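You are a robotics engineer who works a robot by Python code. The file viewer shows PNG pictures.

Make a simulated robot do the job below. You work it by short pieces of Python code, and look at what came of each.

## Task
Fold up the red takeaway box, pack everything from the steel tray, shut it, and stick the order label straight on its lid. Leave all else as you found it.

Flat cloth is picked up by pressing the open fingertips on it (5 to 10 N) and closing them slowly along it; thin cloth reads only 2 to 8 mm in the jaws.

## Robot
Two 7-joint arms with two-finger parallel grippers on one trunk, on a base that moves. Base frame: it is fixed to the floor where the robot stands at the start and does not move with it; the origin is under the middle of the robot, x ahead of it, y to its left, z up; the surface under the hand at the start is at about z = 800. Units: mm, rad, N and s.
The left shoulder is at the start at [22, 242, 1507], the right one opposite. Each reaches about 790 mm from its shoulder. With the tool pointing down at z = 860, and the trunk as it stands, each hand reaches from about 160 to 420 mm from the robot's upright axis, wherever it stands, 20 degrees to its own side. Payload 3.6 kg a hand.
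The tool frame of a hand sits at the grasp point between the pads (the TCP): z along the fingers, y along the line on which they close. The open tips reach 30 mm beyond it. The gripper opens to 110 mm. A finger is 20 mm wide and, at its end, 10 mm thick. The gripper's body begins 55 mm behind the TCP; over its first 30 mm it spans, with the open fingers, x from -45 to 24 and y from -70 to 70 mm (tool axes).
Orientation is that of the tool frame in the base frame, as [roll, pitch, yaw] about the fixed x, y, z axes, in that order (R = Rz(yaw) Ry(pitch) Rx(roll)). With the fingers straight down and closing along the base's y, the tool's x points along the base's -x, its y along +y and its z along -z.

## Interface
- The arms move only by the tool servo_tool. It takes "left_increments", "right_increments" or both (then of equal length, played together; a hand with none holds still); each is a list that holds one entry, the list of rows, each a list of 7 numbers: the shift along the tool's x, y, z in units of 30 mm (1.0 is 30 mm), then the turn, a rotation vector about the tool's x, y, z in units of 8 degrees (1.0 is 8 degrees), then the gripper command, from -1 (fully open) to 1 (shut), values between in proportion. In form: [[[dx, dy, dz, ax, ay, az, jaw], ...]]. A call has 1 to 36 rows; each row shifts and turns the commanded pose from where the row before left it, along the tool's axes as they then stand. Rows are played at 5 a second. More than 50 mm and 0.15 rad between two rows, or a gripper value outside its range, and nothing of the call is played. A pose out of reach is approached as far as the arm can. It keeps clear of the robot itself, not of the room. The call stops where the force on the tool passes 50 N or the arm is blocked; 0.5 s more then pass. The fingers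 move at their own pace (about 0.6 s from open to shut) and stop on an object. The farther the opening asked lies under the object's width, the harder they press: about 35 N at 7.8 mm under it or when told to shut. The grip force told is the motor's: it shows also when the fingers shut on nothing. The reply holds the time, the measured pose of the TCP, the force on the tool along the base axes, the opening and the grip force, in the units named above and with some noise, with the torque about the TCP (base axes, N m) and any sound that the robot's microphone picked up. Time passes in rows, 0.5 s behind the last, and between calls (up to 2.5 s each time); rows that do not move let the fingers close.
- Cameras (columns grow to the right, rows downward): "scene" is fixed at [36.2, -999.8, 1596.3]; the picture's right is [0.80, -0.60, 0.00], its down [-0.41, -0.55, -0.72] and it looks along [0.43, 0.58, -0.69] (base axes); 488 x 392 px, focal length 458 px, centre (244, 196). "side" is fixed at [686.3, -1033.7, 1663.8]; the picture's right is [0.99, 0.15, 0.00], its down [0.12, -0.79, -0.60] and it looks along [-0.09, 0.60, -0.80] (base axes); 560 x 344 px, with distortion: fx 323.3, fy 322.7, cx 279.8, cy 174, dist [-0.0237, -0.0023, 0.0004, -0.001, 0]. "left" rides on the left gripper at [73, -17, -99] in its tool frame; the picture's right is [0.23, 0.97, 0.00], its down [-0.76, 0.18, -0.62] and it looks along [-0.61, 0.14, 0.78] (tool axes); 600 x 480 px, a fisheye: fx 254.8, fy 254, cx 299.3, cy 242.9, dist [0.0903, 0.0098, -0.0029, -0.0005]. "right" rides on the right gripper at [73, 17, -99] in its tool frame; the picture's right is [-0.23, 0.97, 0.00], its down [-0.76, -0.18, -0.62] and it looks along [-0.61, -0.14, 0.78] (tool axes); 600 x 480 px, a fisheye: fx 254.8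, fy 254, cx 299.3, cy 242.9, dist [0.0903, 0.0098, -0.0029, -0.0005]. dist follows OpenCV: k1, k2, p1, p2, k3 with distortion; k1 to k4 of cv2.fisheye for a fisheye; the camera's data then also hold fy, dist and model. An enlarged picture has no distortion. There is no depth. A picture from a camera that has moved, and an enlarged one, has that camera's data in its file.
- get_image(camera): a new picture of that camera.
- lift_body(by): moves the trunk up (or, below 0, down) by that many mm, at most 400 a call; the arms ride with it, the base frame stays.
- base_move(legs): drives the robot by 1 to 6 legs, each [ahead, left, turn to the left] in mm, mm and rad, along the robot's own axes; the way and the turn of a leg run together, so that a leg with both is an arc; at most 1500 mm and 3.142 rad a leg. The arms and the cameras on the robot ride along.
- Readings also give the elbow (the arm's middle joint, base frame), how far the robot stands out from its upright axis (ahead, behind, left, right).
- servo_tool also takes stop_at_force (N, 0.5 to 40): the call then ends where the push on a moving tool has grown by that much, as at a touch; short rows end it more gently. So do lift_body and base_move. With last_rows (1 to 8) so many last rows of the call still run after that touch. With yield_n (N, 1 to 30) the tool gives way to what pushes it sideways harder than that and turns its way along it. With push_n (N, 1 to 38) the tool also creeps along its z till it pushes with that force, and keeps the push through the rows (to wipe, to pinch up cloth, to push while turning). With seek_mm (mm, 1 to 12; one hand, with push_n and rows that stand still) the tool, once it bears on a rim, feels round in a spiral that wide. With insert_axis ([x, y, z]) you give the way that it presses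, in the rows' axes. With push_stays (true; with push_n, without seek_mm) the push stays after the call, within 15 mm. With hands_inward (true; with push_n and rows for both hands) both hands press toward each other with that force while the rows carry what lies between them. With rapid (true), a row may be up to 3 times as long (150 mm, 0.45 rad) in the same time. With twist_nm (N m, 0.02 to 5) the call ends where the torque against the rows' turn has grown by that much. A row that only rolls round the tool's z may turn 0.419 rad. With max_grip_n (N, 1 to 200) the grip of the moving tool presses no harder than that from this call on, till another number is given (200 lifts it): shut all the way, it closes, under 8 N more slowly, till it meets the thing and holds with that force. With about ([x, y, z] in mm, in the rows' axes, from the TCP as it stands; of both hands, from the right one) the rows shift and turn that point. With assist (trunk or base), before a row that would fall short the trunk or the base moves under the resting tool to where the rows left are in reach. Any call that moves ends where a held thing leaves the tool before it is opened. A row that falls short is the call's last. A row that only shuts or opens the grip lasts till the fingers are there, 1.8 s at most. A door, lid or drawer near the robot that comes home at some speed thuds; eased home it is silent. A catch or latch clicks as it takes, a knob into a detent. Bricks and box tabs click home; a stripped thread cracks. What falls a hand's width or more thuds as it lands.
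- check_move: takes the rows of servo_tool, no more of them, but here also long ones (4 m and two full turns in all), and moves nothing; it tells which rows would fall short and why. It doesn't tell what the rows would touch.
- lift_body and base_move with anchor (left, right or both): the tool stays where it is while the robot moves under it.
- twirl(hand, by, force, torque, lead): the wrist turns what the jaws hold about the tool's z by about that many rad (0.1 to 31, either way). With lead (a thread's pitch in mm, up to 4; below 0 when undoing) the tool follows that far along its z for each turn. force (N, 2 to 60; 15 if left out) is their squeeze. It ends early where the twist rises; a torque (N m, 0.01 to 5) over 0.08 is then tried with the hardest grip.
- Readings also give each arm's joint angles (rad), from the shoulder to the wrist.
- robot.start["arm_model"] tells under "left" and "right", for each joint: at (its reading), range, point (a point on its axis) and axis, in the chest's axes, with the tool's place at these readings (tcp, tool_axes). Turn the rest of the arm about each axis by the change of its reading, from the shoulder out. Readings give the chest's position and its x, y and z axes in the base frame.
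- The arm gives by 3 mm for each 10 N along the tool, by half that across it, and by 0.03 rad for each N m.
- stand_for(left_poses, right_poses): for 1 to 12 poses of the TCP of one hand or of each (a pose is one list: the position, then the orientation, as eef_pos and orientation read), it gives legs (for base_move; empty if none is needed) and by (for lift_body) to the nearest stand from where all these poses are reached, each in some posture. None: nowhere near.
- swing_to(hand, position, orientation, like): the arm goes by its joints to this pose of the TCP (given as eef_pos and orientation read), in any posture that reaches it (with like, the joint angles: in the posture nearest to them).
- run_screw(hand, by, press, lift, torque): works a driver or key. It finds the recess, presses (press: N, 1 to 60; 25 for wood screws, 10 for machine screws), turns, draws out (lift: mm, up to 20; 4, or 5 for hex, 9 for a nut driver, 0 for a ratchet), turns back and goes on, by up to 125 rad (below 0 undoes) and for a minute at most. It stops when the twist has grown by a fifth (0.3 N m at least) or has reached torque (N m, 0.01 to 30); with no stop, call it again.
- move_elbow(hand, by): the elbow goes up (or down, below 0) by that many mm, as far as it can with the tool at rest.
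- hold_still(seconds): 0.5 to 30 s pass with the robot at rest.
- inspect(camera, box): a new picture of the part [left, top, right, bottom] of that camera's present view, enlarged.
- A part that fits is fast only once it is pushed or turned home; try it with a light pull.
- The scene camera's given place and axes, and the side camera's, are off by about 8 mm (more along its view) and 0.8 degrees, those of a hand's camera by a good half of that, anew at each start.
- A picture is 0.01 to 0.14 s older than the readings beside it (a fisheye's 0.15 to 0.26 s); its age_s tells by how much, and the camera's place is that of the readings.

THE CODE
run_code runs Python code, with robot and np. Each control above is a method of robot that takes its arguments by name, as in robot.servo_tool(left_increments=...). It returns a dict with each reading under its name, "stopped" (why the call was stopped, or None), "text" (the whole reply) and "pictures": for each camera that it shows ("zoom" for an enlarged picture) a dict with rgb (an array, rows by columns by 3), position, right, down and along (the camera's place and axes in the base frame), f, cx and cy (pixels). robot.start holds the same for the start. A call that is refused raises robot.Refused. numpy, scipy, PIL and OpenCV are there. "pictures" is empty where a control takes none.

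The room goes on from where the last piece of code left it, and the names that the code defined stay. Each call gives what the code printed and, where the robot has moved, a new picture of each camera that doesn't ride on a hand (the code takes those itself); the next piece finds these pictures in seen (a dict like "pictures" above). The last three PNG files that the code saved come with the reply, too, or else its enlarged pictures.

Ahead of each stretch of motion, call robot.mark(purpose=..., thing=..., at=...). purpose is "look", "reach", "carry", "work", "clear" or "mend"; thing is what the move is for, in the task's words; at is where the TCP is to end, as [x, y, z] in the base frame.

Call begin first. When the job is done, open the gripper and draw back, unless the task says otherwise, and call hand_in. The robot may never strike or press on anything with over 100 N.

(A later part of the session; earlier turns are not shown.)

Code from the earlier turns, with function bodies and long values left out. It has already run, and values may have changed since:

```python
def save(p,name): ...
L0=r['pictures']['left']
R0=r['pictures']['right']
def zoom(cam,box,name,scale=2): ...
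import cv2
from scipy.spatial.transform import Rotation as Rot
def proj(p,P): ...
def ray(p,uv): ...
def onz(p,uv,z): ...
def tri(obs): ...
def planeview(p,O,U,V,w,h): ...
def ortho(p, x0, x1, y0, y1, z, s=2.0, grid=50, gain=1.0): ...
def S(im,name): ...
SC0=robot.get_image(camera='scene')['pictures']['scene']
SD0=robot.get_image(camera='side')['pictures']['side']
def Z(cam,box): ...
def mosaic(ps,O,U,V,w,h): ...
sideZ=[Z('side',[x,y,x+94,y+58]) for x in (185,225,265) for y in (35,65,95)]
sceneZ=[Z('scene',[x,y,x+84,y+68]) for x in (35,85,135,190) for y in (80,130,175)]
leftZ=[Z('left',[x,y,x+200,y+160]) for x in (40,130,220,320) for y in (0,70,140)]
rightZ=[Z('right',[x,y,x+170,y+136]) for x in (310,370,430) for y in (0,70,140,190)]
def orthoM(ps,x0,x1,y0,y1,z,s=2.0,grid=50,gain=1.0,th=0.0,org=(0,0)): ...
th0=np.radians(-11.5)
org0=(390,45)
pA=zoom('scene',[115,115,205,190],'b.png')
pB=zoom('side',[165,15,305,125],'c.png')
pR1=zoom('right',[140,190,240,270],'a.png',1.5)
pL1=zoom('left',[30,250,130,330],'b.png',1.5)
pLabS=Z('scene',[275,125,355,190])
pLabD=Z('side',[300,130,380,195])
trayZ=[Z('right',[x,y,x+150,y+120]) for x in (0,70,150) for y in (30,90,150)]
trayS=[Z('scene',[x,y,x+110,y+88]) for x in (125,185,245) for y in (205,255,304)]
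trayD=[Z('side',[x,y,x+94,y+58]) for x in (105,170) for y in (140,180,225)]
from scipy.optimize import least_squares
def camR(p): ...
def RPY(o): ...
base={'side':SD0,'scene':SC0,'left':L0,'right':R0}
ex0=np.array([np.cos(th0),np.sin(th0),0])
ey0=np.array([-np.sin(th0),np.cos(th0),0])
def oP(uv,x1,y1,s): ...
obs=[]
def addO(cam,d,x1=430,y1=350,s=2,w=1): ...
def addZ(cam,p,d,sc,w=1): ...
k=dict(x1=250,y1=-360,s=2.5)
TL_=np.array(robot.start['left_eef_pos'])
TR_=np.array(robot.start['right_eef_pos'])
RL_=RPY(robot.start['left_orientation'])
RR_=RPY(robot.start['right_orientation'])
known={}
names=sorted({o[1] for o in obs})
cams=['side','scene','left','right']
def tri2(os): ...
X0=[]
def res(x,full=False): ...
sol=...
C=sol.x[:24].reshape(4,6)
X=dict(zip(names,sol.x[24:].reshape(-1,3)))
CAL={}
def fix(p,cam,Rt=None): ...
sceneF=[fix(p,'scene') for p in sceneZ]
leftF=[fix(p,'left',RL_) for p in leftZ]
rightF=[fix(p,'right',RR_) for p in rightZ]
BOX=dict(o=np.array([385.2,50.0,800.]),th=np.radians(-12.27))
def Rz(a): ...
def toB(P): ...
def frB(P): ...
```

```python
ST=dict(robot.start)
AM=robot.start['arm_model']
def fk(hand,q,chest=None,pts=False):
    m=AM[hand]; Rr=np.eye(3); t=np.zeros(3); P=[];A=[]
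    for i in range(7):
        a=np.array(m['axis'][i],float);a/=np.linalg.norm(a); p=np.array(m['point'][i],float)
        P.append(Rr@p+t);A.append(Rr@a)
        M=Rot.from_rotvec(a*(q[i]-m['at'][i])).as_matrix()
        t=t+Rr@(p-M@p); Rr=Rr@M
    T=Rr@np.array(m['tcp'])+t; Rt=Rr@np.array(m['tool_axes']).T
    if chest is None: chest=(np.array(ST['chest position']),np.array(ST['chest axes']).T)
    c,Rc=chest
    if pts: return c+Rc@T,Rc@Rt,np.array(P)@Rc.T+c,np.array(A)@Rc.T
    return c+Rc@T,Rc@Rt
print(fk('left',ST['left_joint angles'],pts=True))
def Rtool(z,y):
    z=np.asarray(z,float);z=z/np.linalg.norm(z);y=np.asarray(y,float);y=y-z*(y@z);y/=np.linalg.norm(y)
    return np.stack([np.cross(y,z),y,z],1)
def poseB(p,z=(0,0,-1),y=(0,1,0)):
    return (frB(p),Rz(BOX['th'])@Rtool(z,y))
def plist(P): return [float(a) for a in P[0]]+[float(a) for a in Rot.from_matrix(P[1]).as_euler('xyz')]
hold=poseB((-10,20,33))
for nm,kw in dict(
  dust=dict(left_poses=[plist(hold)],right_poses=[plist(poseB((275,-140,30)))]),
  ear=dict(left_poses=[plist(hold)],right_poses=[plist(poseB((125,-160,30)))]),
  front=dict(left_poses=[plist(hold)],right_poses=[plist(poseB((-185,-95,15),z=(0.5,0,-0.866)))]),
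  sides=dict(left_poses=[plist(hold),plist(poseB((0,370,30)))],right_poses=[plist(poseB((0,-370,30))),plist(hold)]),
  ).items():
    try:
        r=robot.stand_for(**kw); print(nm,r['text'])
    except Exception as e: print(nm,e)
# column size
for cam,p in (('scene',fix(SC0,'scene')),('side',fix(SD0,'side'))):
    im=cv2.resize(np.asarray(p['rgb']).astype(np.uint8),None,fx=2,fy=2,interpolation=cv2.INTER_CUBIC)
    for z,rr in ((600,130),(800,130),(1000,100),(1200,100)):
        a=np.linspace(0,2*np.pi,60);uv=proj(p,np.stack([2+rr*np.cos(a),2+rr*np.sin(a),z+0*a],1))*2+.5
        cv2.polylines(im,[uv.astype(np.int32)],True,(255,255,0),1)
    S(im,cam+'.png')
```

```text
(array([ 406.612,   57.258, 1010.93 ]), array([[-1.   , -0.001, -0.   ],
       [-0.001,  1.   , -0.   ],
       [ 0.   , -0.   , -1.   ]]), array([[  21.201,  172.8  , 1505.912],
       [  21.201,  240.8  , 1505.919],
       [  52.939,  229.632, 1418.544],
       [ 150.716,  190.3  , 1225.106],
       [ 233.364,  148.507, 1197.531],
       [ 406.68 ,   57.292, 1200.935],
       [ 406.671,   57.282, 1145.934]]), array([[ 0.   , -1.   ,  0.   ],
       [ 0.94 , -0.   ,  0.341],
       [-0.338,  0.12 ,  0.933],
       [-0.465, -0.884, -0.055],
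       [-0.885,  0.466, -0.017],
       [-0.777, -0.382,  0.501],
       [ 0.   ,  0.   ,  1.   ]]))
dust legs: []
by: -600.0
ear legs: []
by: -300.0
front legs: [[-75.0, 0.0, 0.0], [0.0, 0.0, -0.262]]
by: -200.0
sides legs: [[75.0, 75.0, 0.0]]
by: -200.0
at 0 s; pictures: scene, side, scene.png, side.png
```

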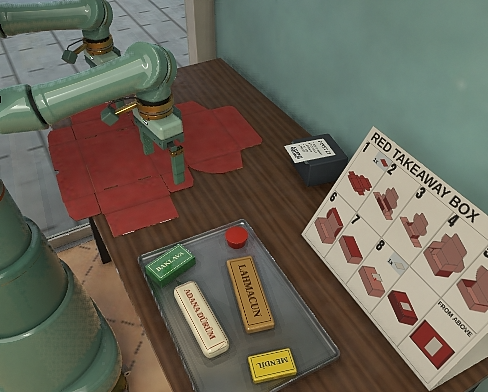

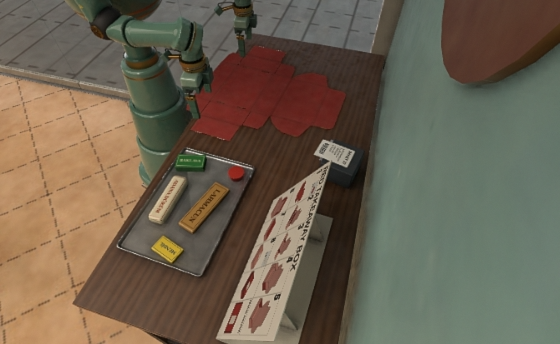

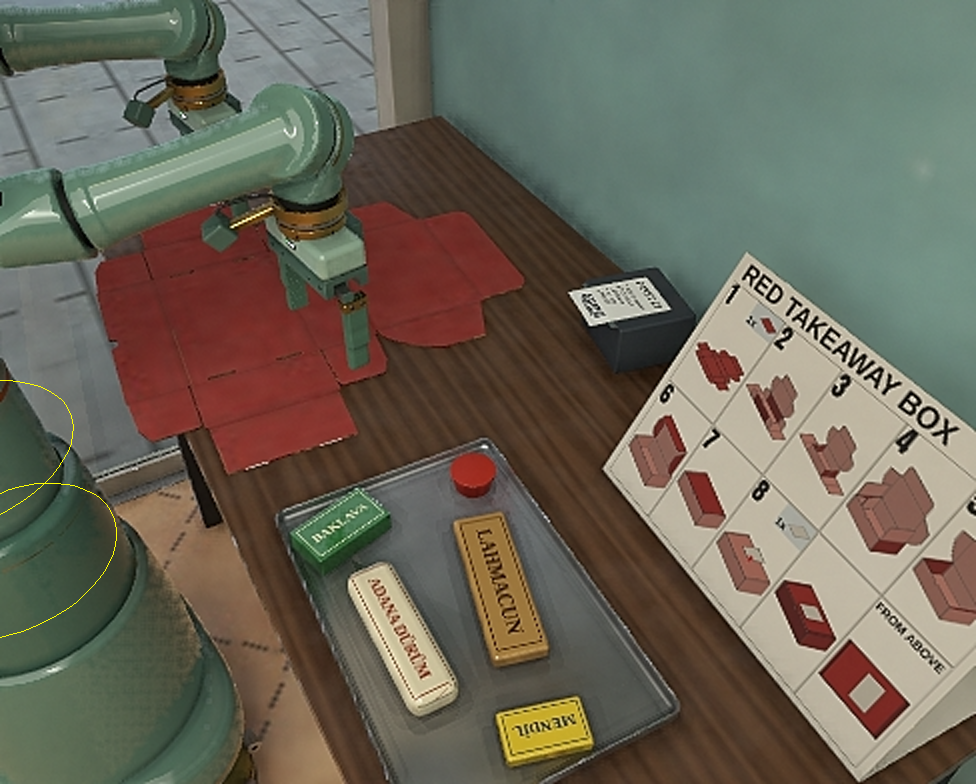

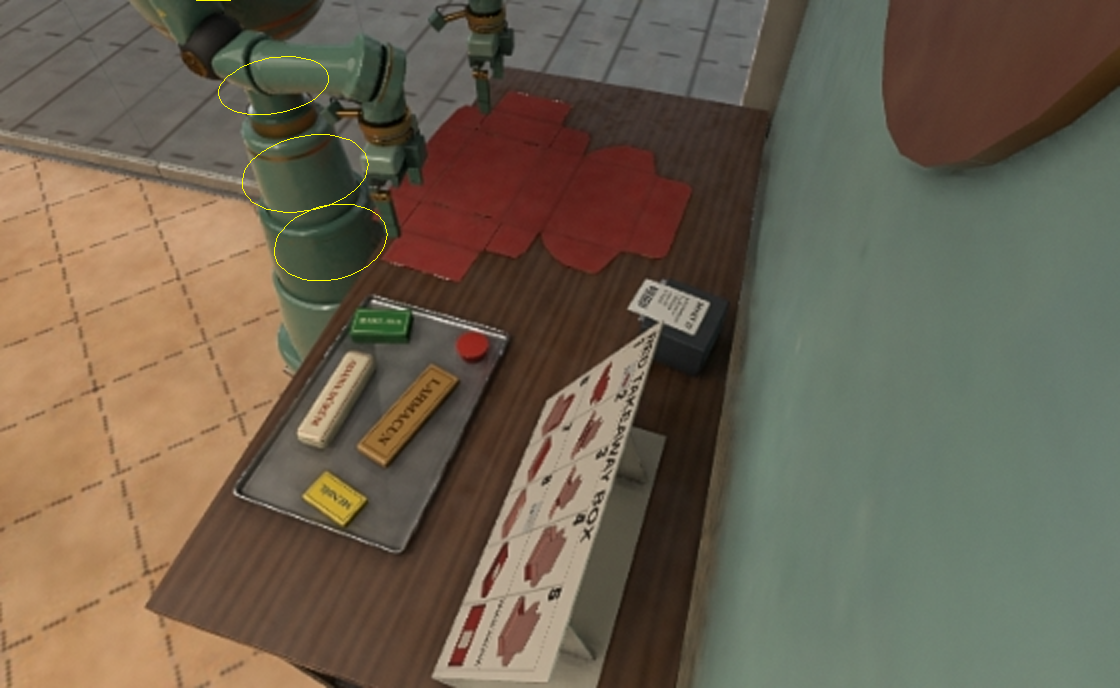

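```python
def virt(P,su,sv,dth=0):
    # pose P as it would be relative to the robot if it stood at box (su,sv), heading box+dth
    o=frB((su,sv,0));o[2]=0; Rs=Rz(BOX['th']+dth)
    x,y,h=ST['robot x, y, heading']
    return (Rz(h)@Rs.T@(P[0]-o)+np.array([x,y,0]),Rz(h)@Rs.T@P[1])
def test(L,Rr,su,sv,dth=0):
    kw={}
    if L: kw['left_poses']=[plist(virt(p,su,sv,dth)) for p in L]
    if Rr: kw['right_poses']=[plist(virt(p,su,sv,dth)) for p in Rr]
    return robot.stand_for(**kw)['text'].replace('\n',' ')
s=np.sin;c=np.cos;rad=np.radians
hold=poseB((0,30,33))
fr=[poseB((-185,-95,5),z=(s(rad(25)),0,-c(rad(25)))),poseB((-70,-95,75),z=(s(rad(25)),0,-c(rad(25))))]
fr2=[poseB((-185,-105,5),z=(.42,.42,-.8)),poseB((-70,-105,75),z=(.42,.42,-.8))]
dust=[poseB((255,-140,30))]
for su in (-440,-400,-366,-330,-290,-260):
    print(su,'front',test([hold],fr,su,0),'| fr2',test([hold],fr2,su,0),'| dust',test([hold],dust,su,0),'| side',test([hold],[poseB((0,-360,30)),poseB((0,-130,60))],su,0))
```

```text
-440 front legs: [[-75.0, 0.0, 0.0]] by: -400.0 | fr2 legs: [] by: -300.0 | dust legs: [[75.0, 75.0, 0.0], [0.0, 0.0, 0.262]] by: -400.0 | side legs: [] by: -300.0
-400 front legs: [[0.0, -75.0, 0.0]] by: -200.0 | fr2 legs: [] by: -300.0 | dust legs: [[150.0, 150.0, 0.0]] by: -300.0 | side legs: [] by: -300.0
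-366 front legs: [[75.0, 75.0, 0.0]] by: -200.0 | fr2 legs: [] by: -200.0 | dust legs: [] by: -600.0 | side legs: [] by: -200.0
-330 front legs: [[75.0, 75.0, 0.0]] by: -200.0 | fr2 legs: [] by: -200.0 | dust legs: [[75.0, 75.0, 0.0]] by: -300.0 | side legs: [] by: -200.0
-290 front legs: [[0.0, 75.0, 0.0]] by: -200.0 | fr2 legs: [] by: -200.0 | dust legs: [[0.0, 0.0, 0.262]] by: -300.0 | side legs: [] by: -200.0
-260 front legs: [[0.0, 75.0, 0.0]] by: -200.0 | fr2 legs: [[-75.0, 0.0, 0.0]] by: -200.0 | dust legs: [[0.0, 0.0, 0.262]] by: -300.0 | side legs: [] by: -200.0
at 0 s; pictures: scene, side
```

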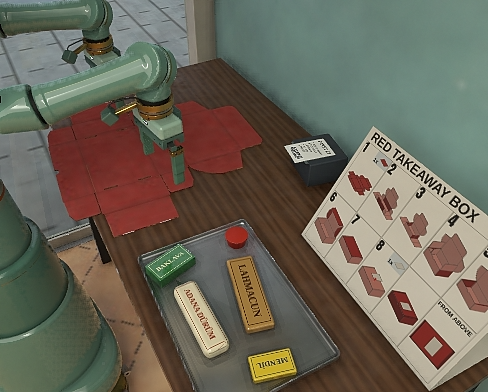

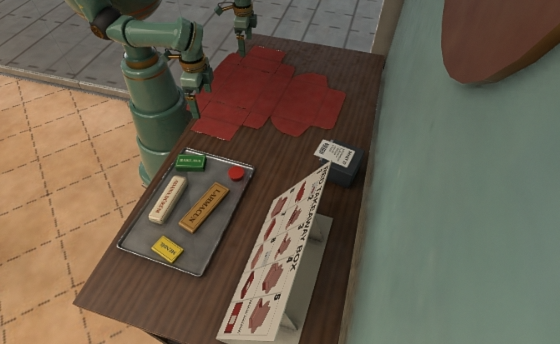

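```python
scF=fix(SC0,'scene');sdF=fix(SD0,'side')
print('leg foot',toB(onz(scF,(106,262),0)), 'rail',toB(onz(scF,(70,240),0)),toB(onz(sdF,(50,77),0)))
for nm,uv in dict(nl=(257,34),fl=(384,56),nr=(73,303)).items(): print(nm,toB(onz(sdF,uv,800)))
print(toB(onz(scF,(220,58),800)))
dth=-BOX['th']
def T(z): return z
hold=poseB((0,30,33))
sets=dict(front=([hold],[poseB((-185,-95,5),z=(s(rad(25)),0,-c(rad(25)))),poseB((-70,-95,75),z=(s(rad(25)),0,-c(rad(25))))]),
 fr2=([hold],fr2),
 dust=([hold],[poseB((255,-170,30)),poseB((235,-170,100),z=(0,.7,-.7))]),
 side=([hold],[poseB((0,-360,30)),poseB((0,-130,60))]),
 left=([poseB((0,360,30)),poseB((0,130,60)),poseB((110,200,50),z=(0,-.7,-.7))],[poseB((0,-30,33))]))
for su,sv in ((-305,55),(-320,70),(-290,70),(-305,90)):
    print(su,sv,{k:test(v[0],v[1],su,sv,dth) for k,v in sets.items()})
```

```text
leg foot [-108.674  355.248 -800.   ] rail [-231.049  558.711 -800.   ] [-2061.961   463.383  -800.   ]
nl [-111.894  408.086    0.   ]
fl [518.101 450.096   0.   ]
nr [ -50.892 -961.328    0.   ]
[514.826 453.606   0.   ]
-305 55 {'front': 'legs: [[0.0, 0.0, -0.262]] by: -200.0', 'fr2': 'legs: [[0.0, 0.0, -0.262]] by: -200.0', 'dust': 'legs: [] by: -300.0', 'side': 'legs: [] by: -300.0', 'left': 'legs: [] by: -300.0'}
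-320 70 {'front': 'legs: [[0.0, 0.0, -0.262]] by: -200.0', 'fr2': 'legs: [[0.0, 0.0, -0.262]] by: -200.0', 'dust': 'legs: [] by: -400.0', 'side': 'legs: [] by: -300.0', 'left': 'legs: [] by: -300.0'}
-290 70 {'front': 'legs: [[0.0, 0.0, -0.262]] by: -200.0', 'fr2': 'legs: [[0.0, 0.0, -0.262]] by: -200.0', 'dust': 'legs: [] by: -300.0', 'side': 'legs: [[0.0, -75.0, 0.0]] by: -200.0', 'left': 'legs: [] by: -300.0'}
-305 90 {'front': 'legs: [[0.0, 0.0, -0.262]] by: -200.0', 'fr2': 'legs: [[0.0, 0.0, -0.262]] by: -200.0', 'dust': 'legs: [] by: -400.0', 'side': 'legs: [] by: -300.0', 'left': 'legs: [] by: -300.0'}
at 0 s; pictures: scene, side
```

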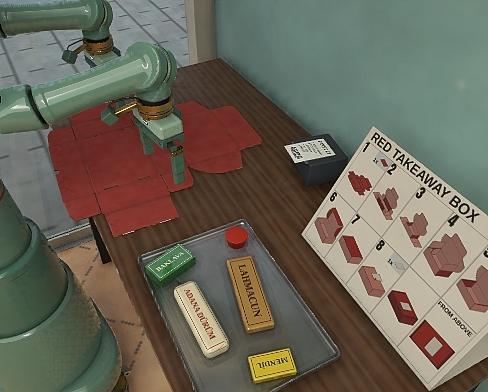

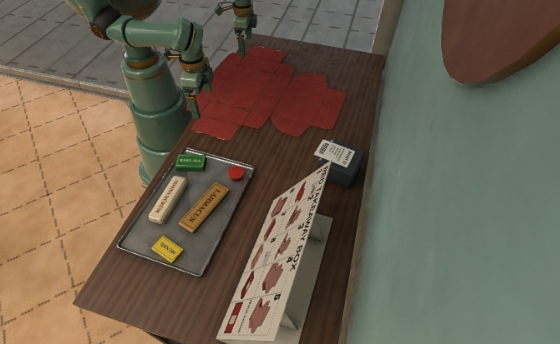

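```python
LOG=[]
def upd(r,show=True):
    for k,v in r.items():
        if k not in('pictures',): ST[k]=v
    LOG.append(r.get('text'))
    if show:
        print('t',r.get('time'),'stopped:',r.get('stopped'))
        for ln in r['text'].split('\n'):
            key=ln.split(':')[0]
            if key in('time','chest axes','stands out','chest position','trunk travel left (down, up)','robot x, y, heading') or key.endswith(('_eef_pos','_orientation','_ft_force','_wrist_torque','_grip_width','_finger_force','_joint angles','_elbow')): continue
            print('  >',ln)
        for h in('left','right'):
            P=meas(h); Rb=Rz(BOX['th']).T
            print(' ',h,'B',toB(P[0]).round(1),'z',(Rb@P[1][:,2]).round(3),'y',(Rb@P[1][:,1]).round(3),'F',(Rb@np.array(ST[h+'_ft_force'])).round(1),'w',ST[h+'_grip_width'],'g',ST[h+'_finger_force'])
    return r
def meas(h): return (np.array(ST[h+'_eef_pos'],float),RPY(ST[h+'_orientation']))
def leg_to(xy,h):
    x,y,h0=ST['robot x, y, heading']; d=Rz(h0)[:2,:2].T@(np.asarray(xy)[:2]-[x,y]); ph=h-h0
    if abs(ph)>1e-4:
        M=np.array([[np.sin(ph),-(1-np.cos(ph))],[1-np.cos(ph),np.sin(ph)]])/ph; d=np.linalg.solve(M,d)
    return [float(d[0]),float(d[1]),float(ph)]
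def mark(purpose,thing,atB): robot.mark(purpose=purpose,thing=thing,at=[float(a) for a in frB(atB)])
mark('reach','red takeaway box',(0,25,33))
lg=leg_to(frB((-370,50,0)),BOX['th']);print(lg)
r=upd(robot.base_move(legs=[lg]))
r=upd(robot.lift_body(by=-240,anchor='both'))
print(r['text'])
```

```text
[13.406667160123554, 177.42135248780332, -0.21815189921970424]
t 3.1 stopped: None
  left B [ 34.9 103.3 211.4] z [-0.     0.001 -1.   ] y [-0.002  1.     0.001] F [ 0.6 -0.6  0.5] w 109.9 g 0.0
  right B [ -17.  -270.1  243.3] z [ 0.002  0.001 -1.   ] y [-0.001  1.     0.001] F [-0.4 -0.4  0.1] w 109.9 g 0.1
t 4.8 stopped: None
  > left hand out of reach, approached as far as the arm can: row 1
  left B [ 35.8 106.3 212.1] z [ 0.    -0.002 -1.   ] y [-0.003  1.    -0.002] F [0.2 0.8 0. ] w 109.9 g 0.0
  right B [ -17.  -267.6  243.9] z [ 0.002 -0.001 -1.   ] y [-0.003  1.    -0.001] F [-0.4 -0.3 -0.2] w 109.9 g 0.0
time: 4.8
left_eef_pos: [442.8, 146.3, 1012.1]
left_orientation: [-3.14, 0.0, 2.93]
left_ft_force: [0.4, 0.7, 0.0]
left_wrist_torque: [0.04, 0.02, 0.02]
left_grip_width: 109.9
left_finger_force: 0.0
left_joint angles: [0.358, -0.12, -0.464, 1.447, 0.874, -2.274, 1.312]
left_elbow: [224.2, 327.1, 1161.6]
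left hand out of reach, approached as far as the arm can: row 1
right_eef_pos: [311.7, -207.9, 1043.9]
right_orientation: [-3.141, 0.002, 2.93]
right_ft_force: [-0.5, -0.2, -0.2]
right_wrist_torque: [0.01, -0.03, -0.01]
right_grip_width: 109.9
right_finger_force: 0.0
right_joint angles: [0.099, 0.178, 0.101, 1.899, 2.211, 2.66, 1.986]
right_elbow: [45.8, -137.1, 1138.9]
trunk travel left (down, up): [-556.0, 207.0]
robot x, y, heading: [28.8, 173.5, -0.212]
stands out: [461.0, 291.0, 301.0, 386.0]
chest position: [37.0, 173.5, 1443.3]
chest axes: [[0.9776, -0.2102, -0.0137], [0.2102, 0.9777, 0.0], [0.0134, -0.0028, 0.9999]]
at 5 s; pictures: scene, side
```

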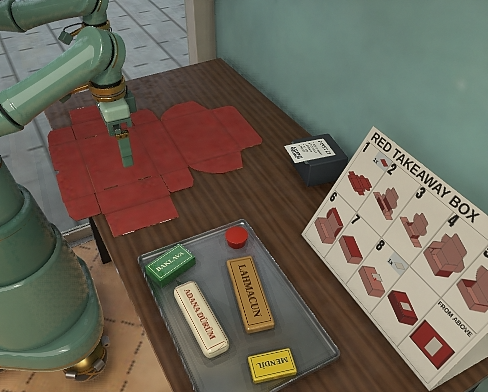

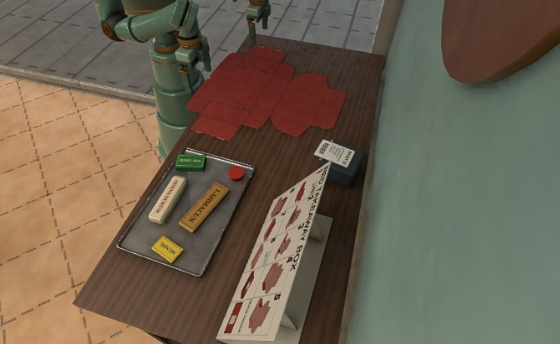

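```python
def snap(h):
    p=robot.get_image(camera=h)['pictures'][h]
    return fixh(p,h)
def fixh(p,h):
    # tool rotation recovered from the reported camera axes of the unzoomed picture
    Rt=camR(p)@CAMT[h].T
    return fix(p,h,Rt)
CAMT={'left':RL_.T@camR(L0),'right':RR_.T@camR(R0)}
def ZF(cam,box):
    p=Z(cam,box)
    return fix(p,cam,None if cam in('side','scene') else meas(cam)[1])
r=upd(robot.lift_body(by=-125))
print(r['text'])
pl=snap('left');pr=snap('right')
def OB(ps,x0,x1,y0,y1,z,s=2,grid=20,gain=1.6): return orthoM(ps,x0,x1,y0,y1,800+z,s,grid=grid,gain=gain,th=BOX['th'],org=BOX['o'][:2])
S(OB([pl],-60,200,-60,260,2.7,3),'a.png');S(OB([pr],-100,200,-330,-60,2.7,3),'b.png')
```

```text
t 6.9 stopped: None
  left B [ 35.6 106.5  86.7] z [ 0.    -0.002 -1.   ] y [-0.003  1.    -0.002] F [-0.2 -0.9  1.1] w 109.9 g 0.1
  right B [ -16.7 -268.7  119. ] z [ 0.002 -0.001 -1.   ] y [-0.003  1.    -0.001] F [-0.4  0.6  0.7] w 109.9 g 0.0
time: 6.9
left_eef_pos: [442.6, 146.5, 886.7]
left_orientation: [-3.14, 0.0, 2.93]
left_ft_force: [-0.4, -0.8, 1.1]
left_wrist_torque: [0.0, 0.01, -0.01]
left_grip_width: 109.9
left_finger_force: 0.1
left_joint angles: [0.346, -0.129, -0.456, 1.524, 0.876, -2.33, 1.337]
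left_elbow: [221.7, 324.4, 1029.6]
right_eef_pos: [311.8, -209.0, 919.0]
right_orientation: [-3.141, 0.002, 2.93]
right_ft_force: [-0.3, 0.7, 0.7]
right_wrist_torque: [0.05, -0.01, -0.01]
right_grip_width: 109.9
right_finger_force: 0.0
right_joint angles: [0.098, 0.199, 0.096, 1.96, 2.213, 2.695, 1.984]
right_elbow: [48.3, -142.4, 1015.9]
trunk travel left (down, up): [-431.0, 332.0]
robot x, y, heading: [28.8, 173.5, -0.212]
stands out: [460.0, 291.0, 302.0, 386.0]
chest position: [51.0, 170.6, 1316.7]
chest axes: [[0.9761, -0.2099, -0.056], [0.2102, 0.9777, -0.0001], [0.0548, -0.0117, 0.9984]]
at 7 s; pictures: scene, side, a.png, b.png
```

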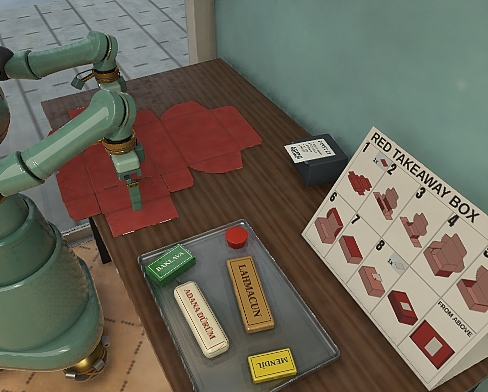

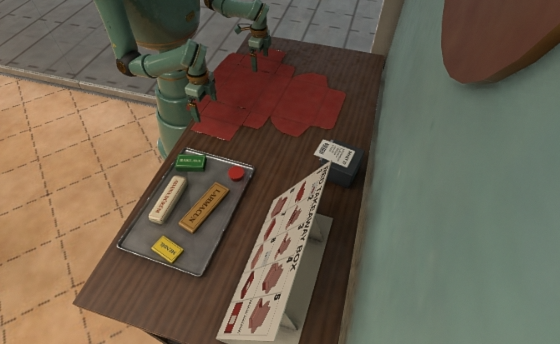

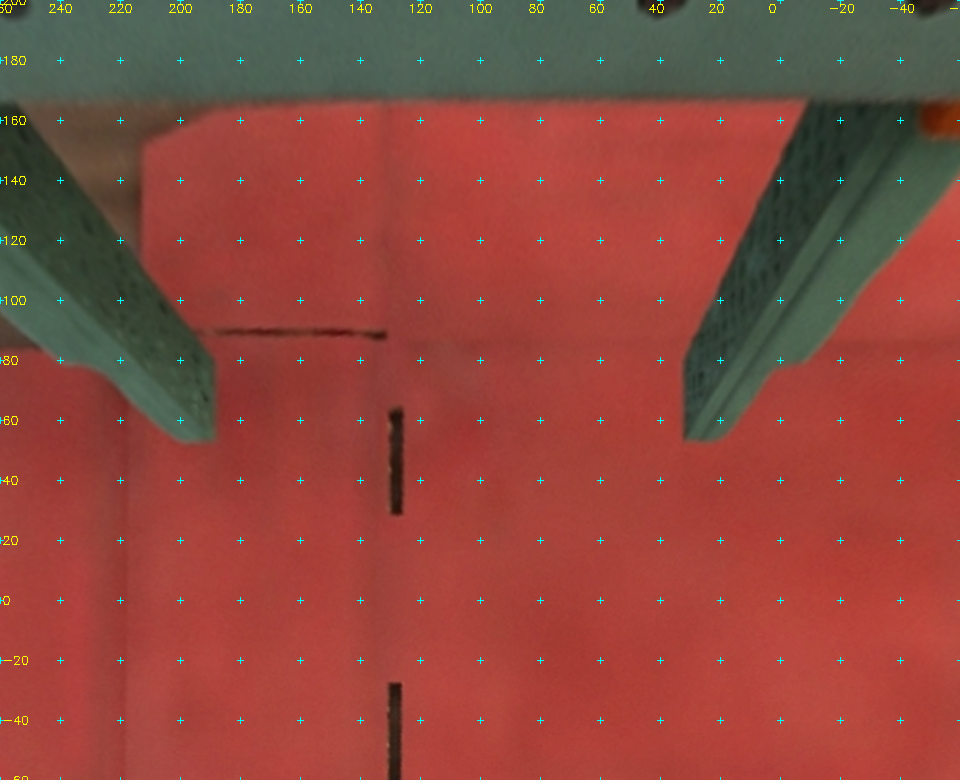

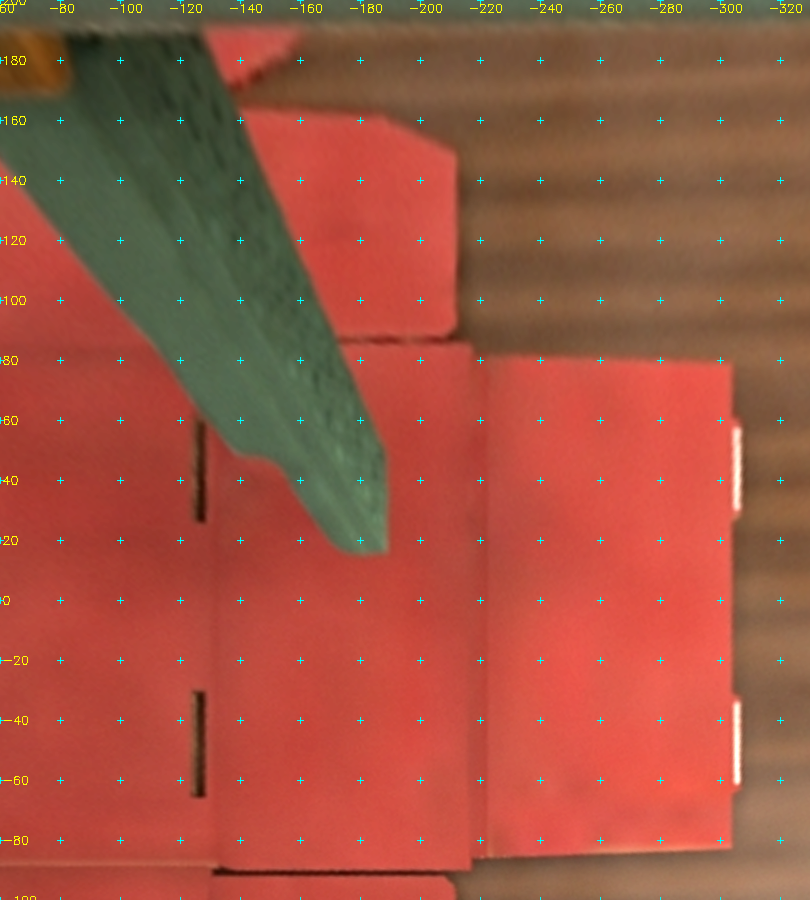

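```python
from scipy.interpolate import PchipInterpolator, CubicSpline
from scipy.spatial.transform import Slerp
from scipy.ndimage import gaussian_filter1d
WID={'left':110.,'right':110.}
def traj(P0,w0,wps,v=160,wr=0.6,blend=0.15,ease=0.35,n=None):
    """wps: list of (pose,width[,speed]). Returns one (pos,R,width) for each row."""
    Ps=[P0]+[w[0] for w in wps]; Ws=[w0]+[w[1] for w in wps]; ts=[0.]
    for i,w in enumerate(wps):
        vv=w[2] if len(w)>2 else v
        d=np.linalg.norm(Ps[i+1][0]-Ps[i][0]); a=np.linalg.norm(Rot.from_matrix(Ps[i].__getitem__(1).T@Ps[i+1][1]).as_rotvec())
        ts.append(ts[-1]+max(d/vv,a/wr,abs(Ws[i+1]-Ws[i])/170,1e-3))
    ts=np.array(ts);Tt=ts[-1]; dt=0.01; pad=int(4*max(blend,0.01)/dt)+1
    N=max(int(Tt/dt),4); tt=np.linspace(0,Tt,N+1)
    pos=np.stack([np.interp(tt,ts,[p[0][k] for p in Ps]) for k in range(3)],1)
    q=Slerp(ts,Rot.from_matrix([p[1] for p in Ps]))(np.clip(tt,0,Tt)).as_quat()
    for i in range(1,len(q)):
        if q[i]@q[i-1]<0:q[i]=-q[i]
    A=np.hstack([pos,q,np.interp(tt,ts,Ws)[:,None]])
    if blend>0 and len(wps)>1:
        m=min(pad,N); B=np.vstack([2*A[0]-A[m:0:-1],A,2*A[-1]-A[-2:-m-2:-1]])
        A=gaussian_filter1d(B,blend/(Tt/N),axis=0,mode='nearest')[m:m+N+1]
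        A[0]=B[m];A[-1]=B[m+N]
    e=min(ease,Tt); tot=Tt+e
    if n is None: n=max(1,int(np.ceil(tot/0.2)))
    tau=np.arange(1,n+1)/n*tot
    if e>0: u=np.where(tau<e,tau**2/(2*e),np.where(tau>tot-e,Tt-(tot-tau)**2/(2*e),tau-e/2))
    else: u=tau
    out=[]
    for x in u:
        a=np.array([np.interp(x,tt,A[:,k]) for k in range(8)])
        out.append((a[:3],Rot.from_quat(a[3:7]).as_matrix(),float(np.clip(a[7],0,110))))
    return out
def torows(P0,tr):
    p,Rm=P0;rows=[]
    for p2,R2,w in tr:
        rows.append([float(a) for a in np.concatenate([Rm.T@(p2-p)/30,Rot.from_matrix(Rm.T@R2).as_rotvec()/np.radians(8),[np.clip(1-w/55,-1,1)]])]);p,Rm=p2,R2
    return rows
def chk(h,tr,P0=None):
    rows=torows(P0 or meas(h),tr)
    if len(rows)>36:
        idx=np.unique(np.linspace(0,len(tr)-1,36).round().astype(int)); rows=torows(P0 or meas(h),[tr[i] for i in idx])
    t=robot.check_move(**{h+'_increments':[rows]})['text']; print(h,len(tr),'rows:',t); return t
def play(L=None,R=None,still=0,P0=None,show=True,**kw):
    trs={h:list(t) for h,t in(('left',L),('right',R)) if t}
    n=max(len(t) for t in trs.values())+still
    for h in trs: trs[h]+= [trs[h][-1]]*(n-len(trs[h]))
    assert n<=36,n
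    args={h+'_increments':[torows((P0 or {}).get(h) or meas(h),t)] for h,t in trs.items()}
    r=upd(robot.servo_tool(**args,**kw),show)
    for h,t in trs.items():
        WID[h]=t[-1][2]; CMD[h]=(t[-1][0],t[-1][1])
        if show: print('  ',h,'err',((meas(h)[0]-t[-1][0])@Rz(BOX['th'])).round(1))
    return r
CMD={}
def go(h,wps,**kw): return traj(meas(h),WID[h],wps,**kw)
def at(pB,RB,off):
    """pose whose tool point off lies at box point pB"""
    return (frB(np.asarray(pB,float)-RB@np.asarray(off,float)),Rz(BOX['th'])@RB)
al=rad(30); RF=Rtool((s(al),0,-c(al)),(0,1,0)); vF=-98
def frontpose(thd,sl,gap=0):
    th=rad(thd); d=np.array([-c(th),0,s(th)]); nn=np.array([-s(th),0,-c(th)]); H=np.array([-86,vF,1.35])
    E=H+83*d+1.35*nn
    if th<np.pi/2-al: tip=E+sl*RF[:,2]+gap*RF[:,0]
    else: tip=E-sl*d+gap*nn
    return at(tip,RF,(-10,0,30))
wF=36
trL=go('left',[(poseB((0,25,55)),110),(poseB((0,25,37)),110,60)])
trR=go('right',[(poseB((-150,-150,85),z=(.35,0,-.94)),50),(frontpose(0,-14,8),wF),(frontpose(0,24,4),wF,90)])
fold=[(frontpose(t,np.interp(t,[0,45,60,120],[21,11,11,13])),wF) for t in range(0,116,5)]
trF=traj(trR[-1][:2],wF,fold,v=55,blend=0.03)
chk('left',trL);chk('right',trR+trF);print(len(trR),len(trF))
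```

```text
left 7 rows: every row is in reach
right 30 rows: right hand would fall short: row 10, 11, 12, 13, 15, 16, 17, 18, 19, 20, 21, 22 (row 10: the arm would meet the robot's body; short by 10.0 mm and 0.017 rad; another posture of the arm reaches the last pose; with assist the robot looks for a place from which the rows are in reach)
13 17
at 7 s; pictures: scene, side
```

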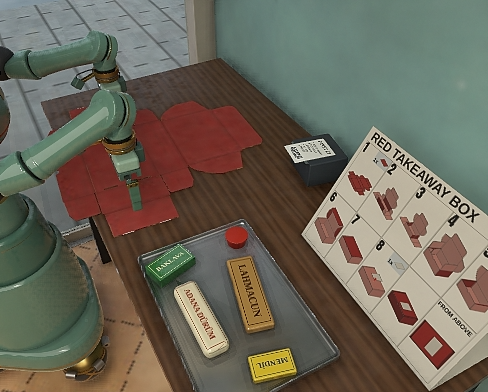

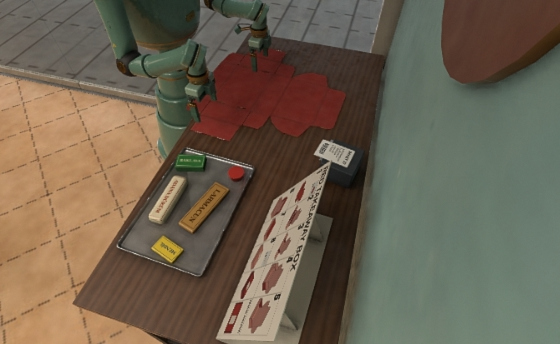

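```python
def mkfront(ald,bed,v_):
    al=rad(ald); R0_=Rtool((s(al),0,-c(al)),(0,1,0)); RF=R0_@Rot.from_euler('x',-rad(bed)).as_matrix()
    def f(thd,sl,gap=0):
        th=rad(thd); d=np.array([-c(th),0,s(th)]); nn=np.array([-s(th),0,-c(th)]); H=np.array([-86,v_,1.35])
        E=H+83*d+1.35*nn
        if th<np.pi/2-al: tip=E+sl*R0_[:,2]+gap*R0_[:,0]
        else: tip=E-sl*d+gap*nn
        return at(tip,RF,(-10,-11,30))
    return f,RF
for ald,bed,v_ in ((30,15,-105),(28,22,-105),(30,30,-100)):
    f,RF=mkfront(ald,bed,v_); print(RF[:,2],RF[:,1])
    trR=go('right',[((frB((-150,-170,80)),Rz(BOX['th'])@Rtool(RF[:,2]*.7+np.array([0,0,-.3]),(0,1,0))),20),(f(0,-14,8),2),(f(0,26,4),2,90)])
    fold=[(f(t,np.interp(t,[0,45,60,120],[24,15,13,13])),2) for t in range(0,116,5)]
    trF=traj(trR[-1][:2],2,fold,v=55,blend=0.03)
    chk('right',trR+trF)
```

```text
[ 0.483  0.259 -0.837] [-0.129  0.966  0.224]
right 30 rows: right hand would fall short: row 7, 8, 9, 10, 11, 12, 13 (row 7: the arm would meet the robot's body; short by 19.0 mm and 0.035 rad; another posture of the arm reaches the last pose; with assist the robot looks for a place from which the rows are in reach)
[ 0.435  0.375 -0.819] [-0.176  0.927  0.331]
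right 30 rows: right hand would fall short: row 6, 7, 8, 9, 10, 11, 12, 13 (row 6: the arm would meet the robot's body; short by 10.0 mm and 0.017 rad; another posture of the arm reaches the last pose; with assist the robot looks for a place from which the rows are in reach)
[ 0.433  0.5   -0.75 ] [-0.25   0.866  0.433]
right 30 rows: right hand would fall short: row 6, 7, 8, 9, 10, 11, 13 (row 6: the arm would meet the robot's body; short by 29.0 mm and 0.087 rad; another posture of the arm reaches the last pose; with assist the robot looks for a place from which the rows are in reach)
at 7 s; pictures: scene, side
```

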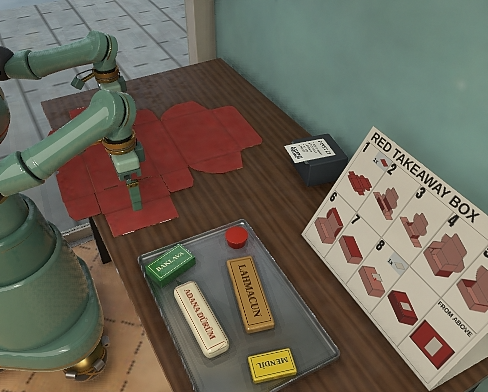

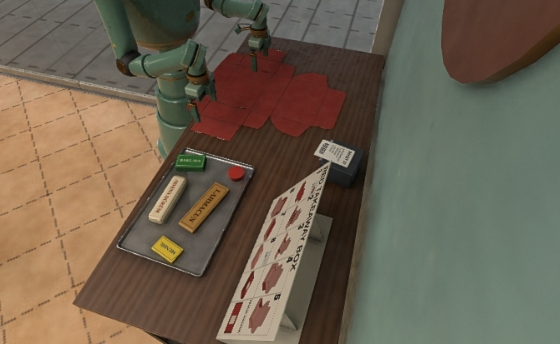

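```python
def ik(h,P,q0,it=100,elbow=None):
    q=np.array(q0,float); rg=np.array(AM[h]['range'])
    for i in range(it):
        p,Rm,Pt,A=fk(h,q,pts=True)
        e=np.concatenate([(P[0]-p)/200,Rot.from_matrix(P[1]@Rm.T).as_rotvec()])
        J=np.vstack([np.cross(A,p-Pt).T/200,A.T])
        if elbow is not None:
            Je=np.cross(A,Pt[3]-Pt).T/200; Je[:,3:]=0
            J=np.vstack([J,0.03*Je]); e=np.concatenate([e,0.03*(np.asarray(elbow)-Pt[3])/200])
        dq=np.linalg.solve(J.T@J+1e-4*np.eye(7),J.T@e); dq*=min(1,0.25/(np.abs(dq).max()+1e-9))
        q=np.clip(q+dq,rg[:,0],rg[:,1])
        if np.abs(dq).max()<1e-4:break
    p,Rm,Pt,A=fk(h,q,pts=True)
    return q,np.linalg.norm(P[0]-p),np.linalg.norm(Rot.from_matrix(P[1]@Rm.T).as_rotvec()),Pt
def follow(h,tr,step=1):
    q=ST[h+'_joint angles']
    for i,t in enumerate(tr):
        q,e,ea,Pt=ik(h,t[:2],q)
        if i%step==0 or i==len(tr)-1: print(i+1,q.round(2),round(e,1),'elb',toB(Pt[3]).round(0),'wr',toB(Pt[5]).round(0))
    return q
print('shoulder',toB(fk('right',ST['right_joint angles'],pts=True)[3-1][1]),'axis',toB([28.8,173.5,800]))
f,RF=mkfront(28,22,-105)
trR=go('right',[((frB((-150,-170,80)),Rz(BOX['th'])@Rtool(RF[:,2]*.7+np.array([0,0,-.3]),(0,1,0))),20),(f(0,-14,8),2),(f(0,26,4),2,90)])
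follow('right',trR)
for ald,bed,v_ in ((20,0,-110),(20,10,-112),(15,0,-110),(22,12,-90)):
    f,RF=mkfront(ald,bed,v_)
    trR=go('right',[((frB((-140,-150,80)),Rz(BOX['th'])@Rtool(RF[:,2]*.7+np.array([0,0,-.3]),(0,1,0))),20),(f(0,-14,8),2),(f(0,26,4),2,90)])
    fold=[(f(t,np.interp(t,[0,45,60,120],[24,15,13,13])),2) for t in range(0,116,5)]
    trF=traj(trR[-1][:2],2,fold,v=55,blend=0.03)
    chk('right',trR+trF)
```

```text
shoulder [-332.135 -194.742  515.932] axis [-374.505   44.937    0.   ]
1 [0.07 0.17 0.12 1.99 2.22 2.66 1.99] 0.0 elb [-298. -249.  209.] wr [ -27. -266.  307.]
2 [-0.01  0.07  0.18  2.07  2.27  2.55  1.99] 0.0 elb [-325. -221.  204.] wr [ -55. -260.  301.]
3 [-0.11 -0.06  0.24  2.16  2.34  2.41  2.  ] 0.0 elb [-357. -182.  204.] wr [ -90. -251.  292.]
4 [-0.21 -0.19  0.3   2.23  2.44  2.25  2.  ] 0.0 elb [-387. -145.  212.] wr [-124. -243.  282.]
5 [-0.32 -0.31  0.34  2.29  2.57  2.09  1.98] 0.0 elb [-416. -109.  226.] wr [-159. -235.  271.]
6 [-0.43 -0.4   0.36  2.32  2.72  1.93  1.97] 0.0 elb [-443.  -83.  245.] wr [-192. -226.  258.]
7 [-0.55 -0.4   0.33  2.31  2.86  1.74  2.02] 12.3 elb [-476.  -82.  261.] wr [-221. -218.  243.]
8 [-0.65 -0.4   0.3   2.29  2.86  1.57  2.02] 45.4 elb [-501.  -81.  277.] wr [-246. -210.  228.]
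9 [-0.75 -0.4   0.24  2.26  2.86  1.41  2.05] 62.5 elb [-521.  -80.  294.] wr [-268. -195.  213.]
10 [-0.74  0.34 -0.28  2.18  2.86  0.9   3.  ] 39.3 elb [-525. -293.  289.] wr [-277. -179.  192.]
11 [-0.71  0.34 -0.3   2.12  2.86  0.86  3.  ] 39.9 elb [-517. -291.  282.] wr [-273. -176.  177.]
12 [-0.67  0.34 -0.31  2.07  2.86  0.84  3.  ] 41.1 elb [-508. -291.  275.] wr [-265. -176.  166.]
13 [-0.65  0.34 -0.32  2.05  2.86  0.83  3.  ] 41.6 elb [-504. -291.  272.] wr [-263. -176.  162.]
right 31 rows: every row is in reach
right 31 rows: every row is in reach
right 31 rows: every row is in reach
right 30 rows: every row is in reach
at 7 s; pictures: scene, side
```

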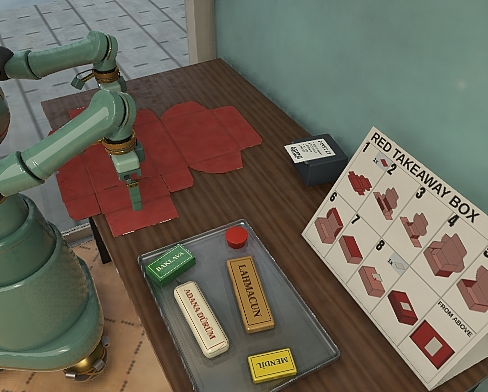

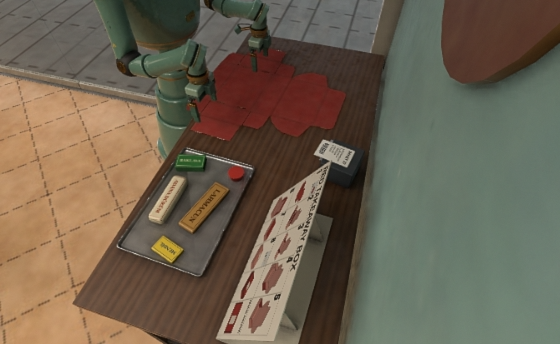

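```python
def mkfront(ald,v_):
    al=rad(ald); RF=Rtool((s(al),0,-c(al)),(0,1,0))
    def f(thd,sl,gap=0):
        th=rad(thd); d=np.array([-c(th),0,s(th)]); nn=np.array([-s(th),0,-c(th)]); H=np.array([-86,v_,1.35])
        E=H+83*d+1.35*nn
        if th<np.pi/2-al: tip=E+sl*RF[:,2]+gap*RF[:,0]
        else: tip=E-sl*d+gap*nn
        return at(tip,RF,(-10,0,30))
    return f,RF
f,RF=mkfront(21,-102)
trL=go('left',[(poseB((0,25,55)),110),(poseB((0,25,38)),110,60)])
trR=go('right',[((frB((-140,-150,80)),Rz(BOX['th'])@Rtool(RF[:,2]*.7+np.array([0,0,-.3]),(0,1,0))),30),(f(0,-16,9),16),(f(0,27,3),16,90)])
t=chk('right',trR)
if 'every row' in t:
    mark('reach','front wall of the red takeaway box',toB(trR[-1][0]))
    play(L=trL,R=trR)
    mark('work','hold the bottom of the red takeaway box',(0,25,33))
    r=upd(robot.servo_tool(left_increments=[[[0,0,0,0,0,0,-1]]*3],push_n=15,push_stays=True))
    print(ST['right_joint angles'],toB(ST['right_elbow']))
    pr=snap('right');S(np.asarray(pr['rgb']).astype(np.uint8),'a.png')
    zoom('side',[180,50,280,130],'b.png',1.5)
```

```text
right 13 rows: every row is in reach
t 10.3 stopped: None
  > left joints allow a turn about the tool's z of: [4.712, 0.0]
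  > right joints allow a turn about the tool's z of: [0.0, -6.283]
  left B [-0.3 23.4 36.8] z [ 0.    -0.002 -1.   ] y [-0.003  1.    -0.002] F [ 1.2 -0.4  0.8] w 109.9 g 0.1
  right B [-181.6 -102.3   -1.4] z [ 0.349 -0.001 -0.937] y [0.003 1.    0.001] F [-0.7 -0.7  0.5] w 16.0 g 0.1
   left err [-0.3 -1.6 -1.2]
   right err [ 0.6 -0.3  0.5]
t 11.0 stopped: None
  > left_mean force: [-0.7, 1.07, 7.35]
  > left_still pressing with: 15
  > right_mean force: [-0.42, -0.39, -0.09]
  > left joints allow a turn about the tool's z of: [4.712, 0.0]
  left B [-0.4 23.8 32.7] z [ 0.004 -0.001 -1.   ] y [-0.003  1.    -0.001] F [-2.1  5.1 19.8] w 109.9 g 0.1
  right B [-184.2 -101.1   -2.6] z [ 0.358 -0.003 -0.934] y [ 0.003  1.    -0.002] F [ 0.7  0.4 -0.2] w 16.0 g 0.1
[-0.691, -0.126, -0.232, 2.046, 2.506, 1.14, 3.018] [-520.086 -149.135  272.   ]
at 11 s; pictures: scene, side, a.png, b.png
```

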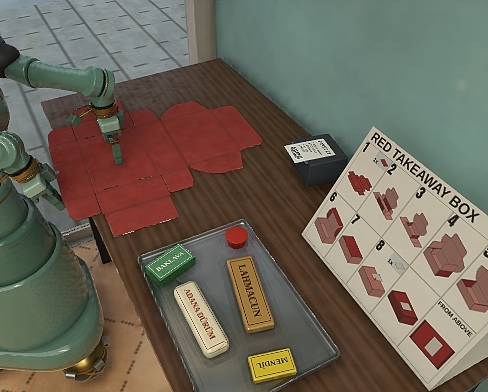

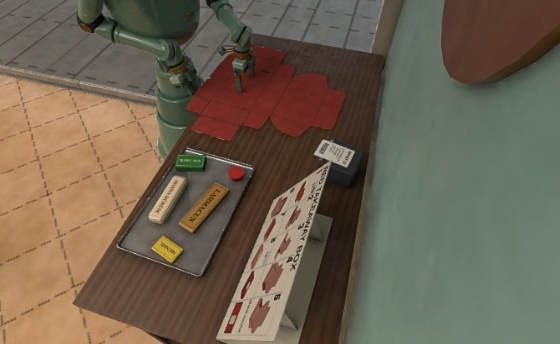

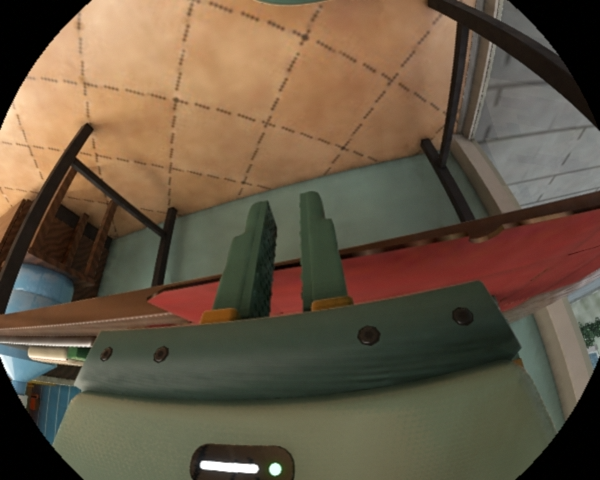

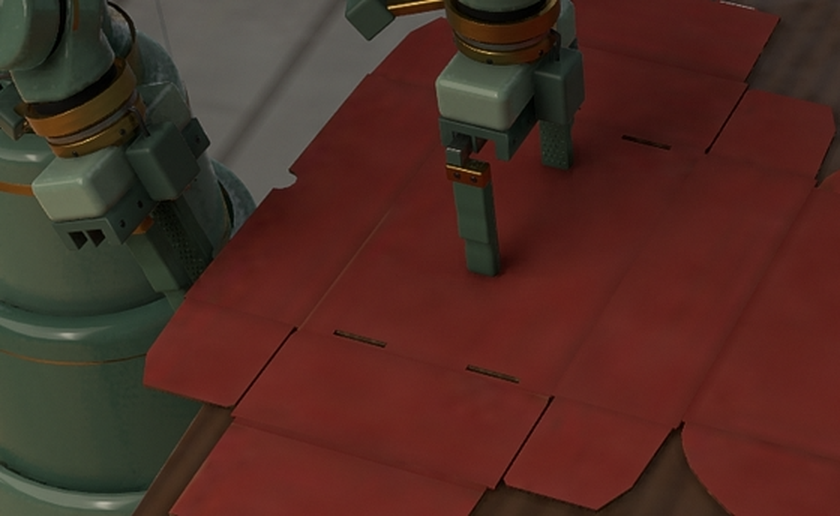

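```python
fold=[(f(t,np.interp(t,[0,45,69,120],[20,11,11,12])),16) for t in range(0,116,5)]
trF=go('right',fold,v=55,blend=0.03)
t=chk('right',trF)
if 'every row' in t:
    mark('work','fold up the front wall of the red takeaway box',toB(trF[-1][0]))
    play(R=trF,still=4)
    print(ST['right_joint angles'],ST['right_wrist_torque'])
    pr=snap('right');S(np.asarray(pr['rgb']).astype(np.uint8),'a.png')
    zoom('side',[180,50,280,130],'b.png',1.5);zoom('scene',[30,100,170,220],'c.png',1.5)
```

```text
right 18 rows: every row is in reach
t 15.5 stopped: None
  > left_mean force: [1.49, 0.01, 14.36]
  > left_still pressing with: 15
  > right_mean force: [-2.96, 0.55, 0.78]
  > right joints allow a turn about the tool's z of: [0.0, -6.283]
  left B [ 0.7 23.4 33.5] z [ 0.003 -0.002 -1.   ] y [-0.007  1.    -0.002] F [ 1.2  0.4 14.1] w 109.8 g 0.0
  right B [ -78.9 -102.4   93.1] z [ 0.355  0.007 -0.935] y [-0.007  1.     0.005] F [-3.1  0.5  1.1] w 16.0 g 0.1
   right err [-1.7 -0.4  2.3]
[-0.318, -0.026, -0.318, 2.211, 2.344, 1.819, 2.806] [0.04, 0.04, 0.04]
at 16 s; pictures: scene, side, a.png, b.png, c.png
```

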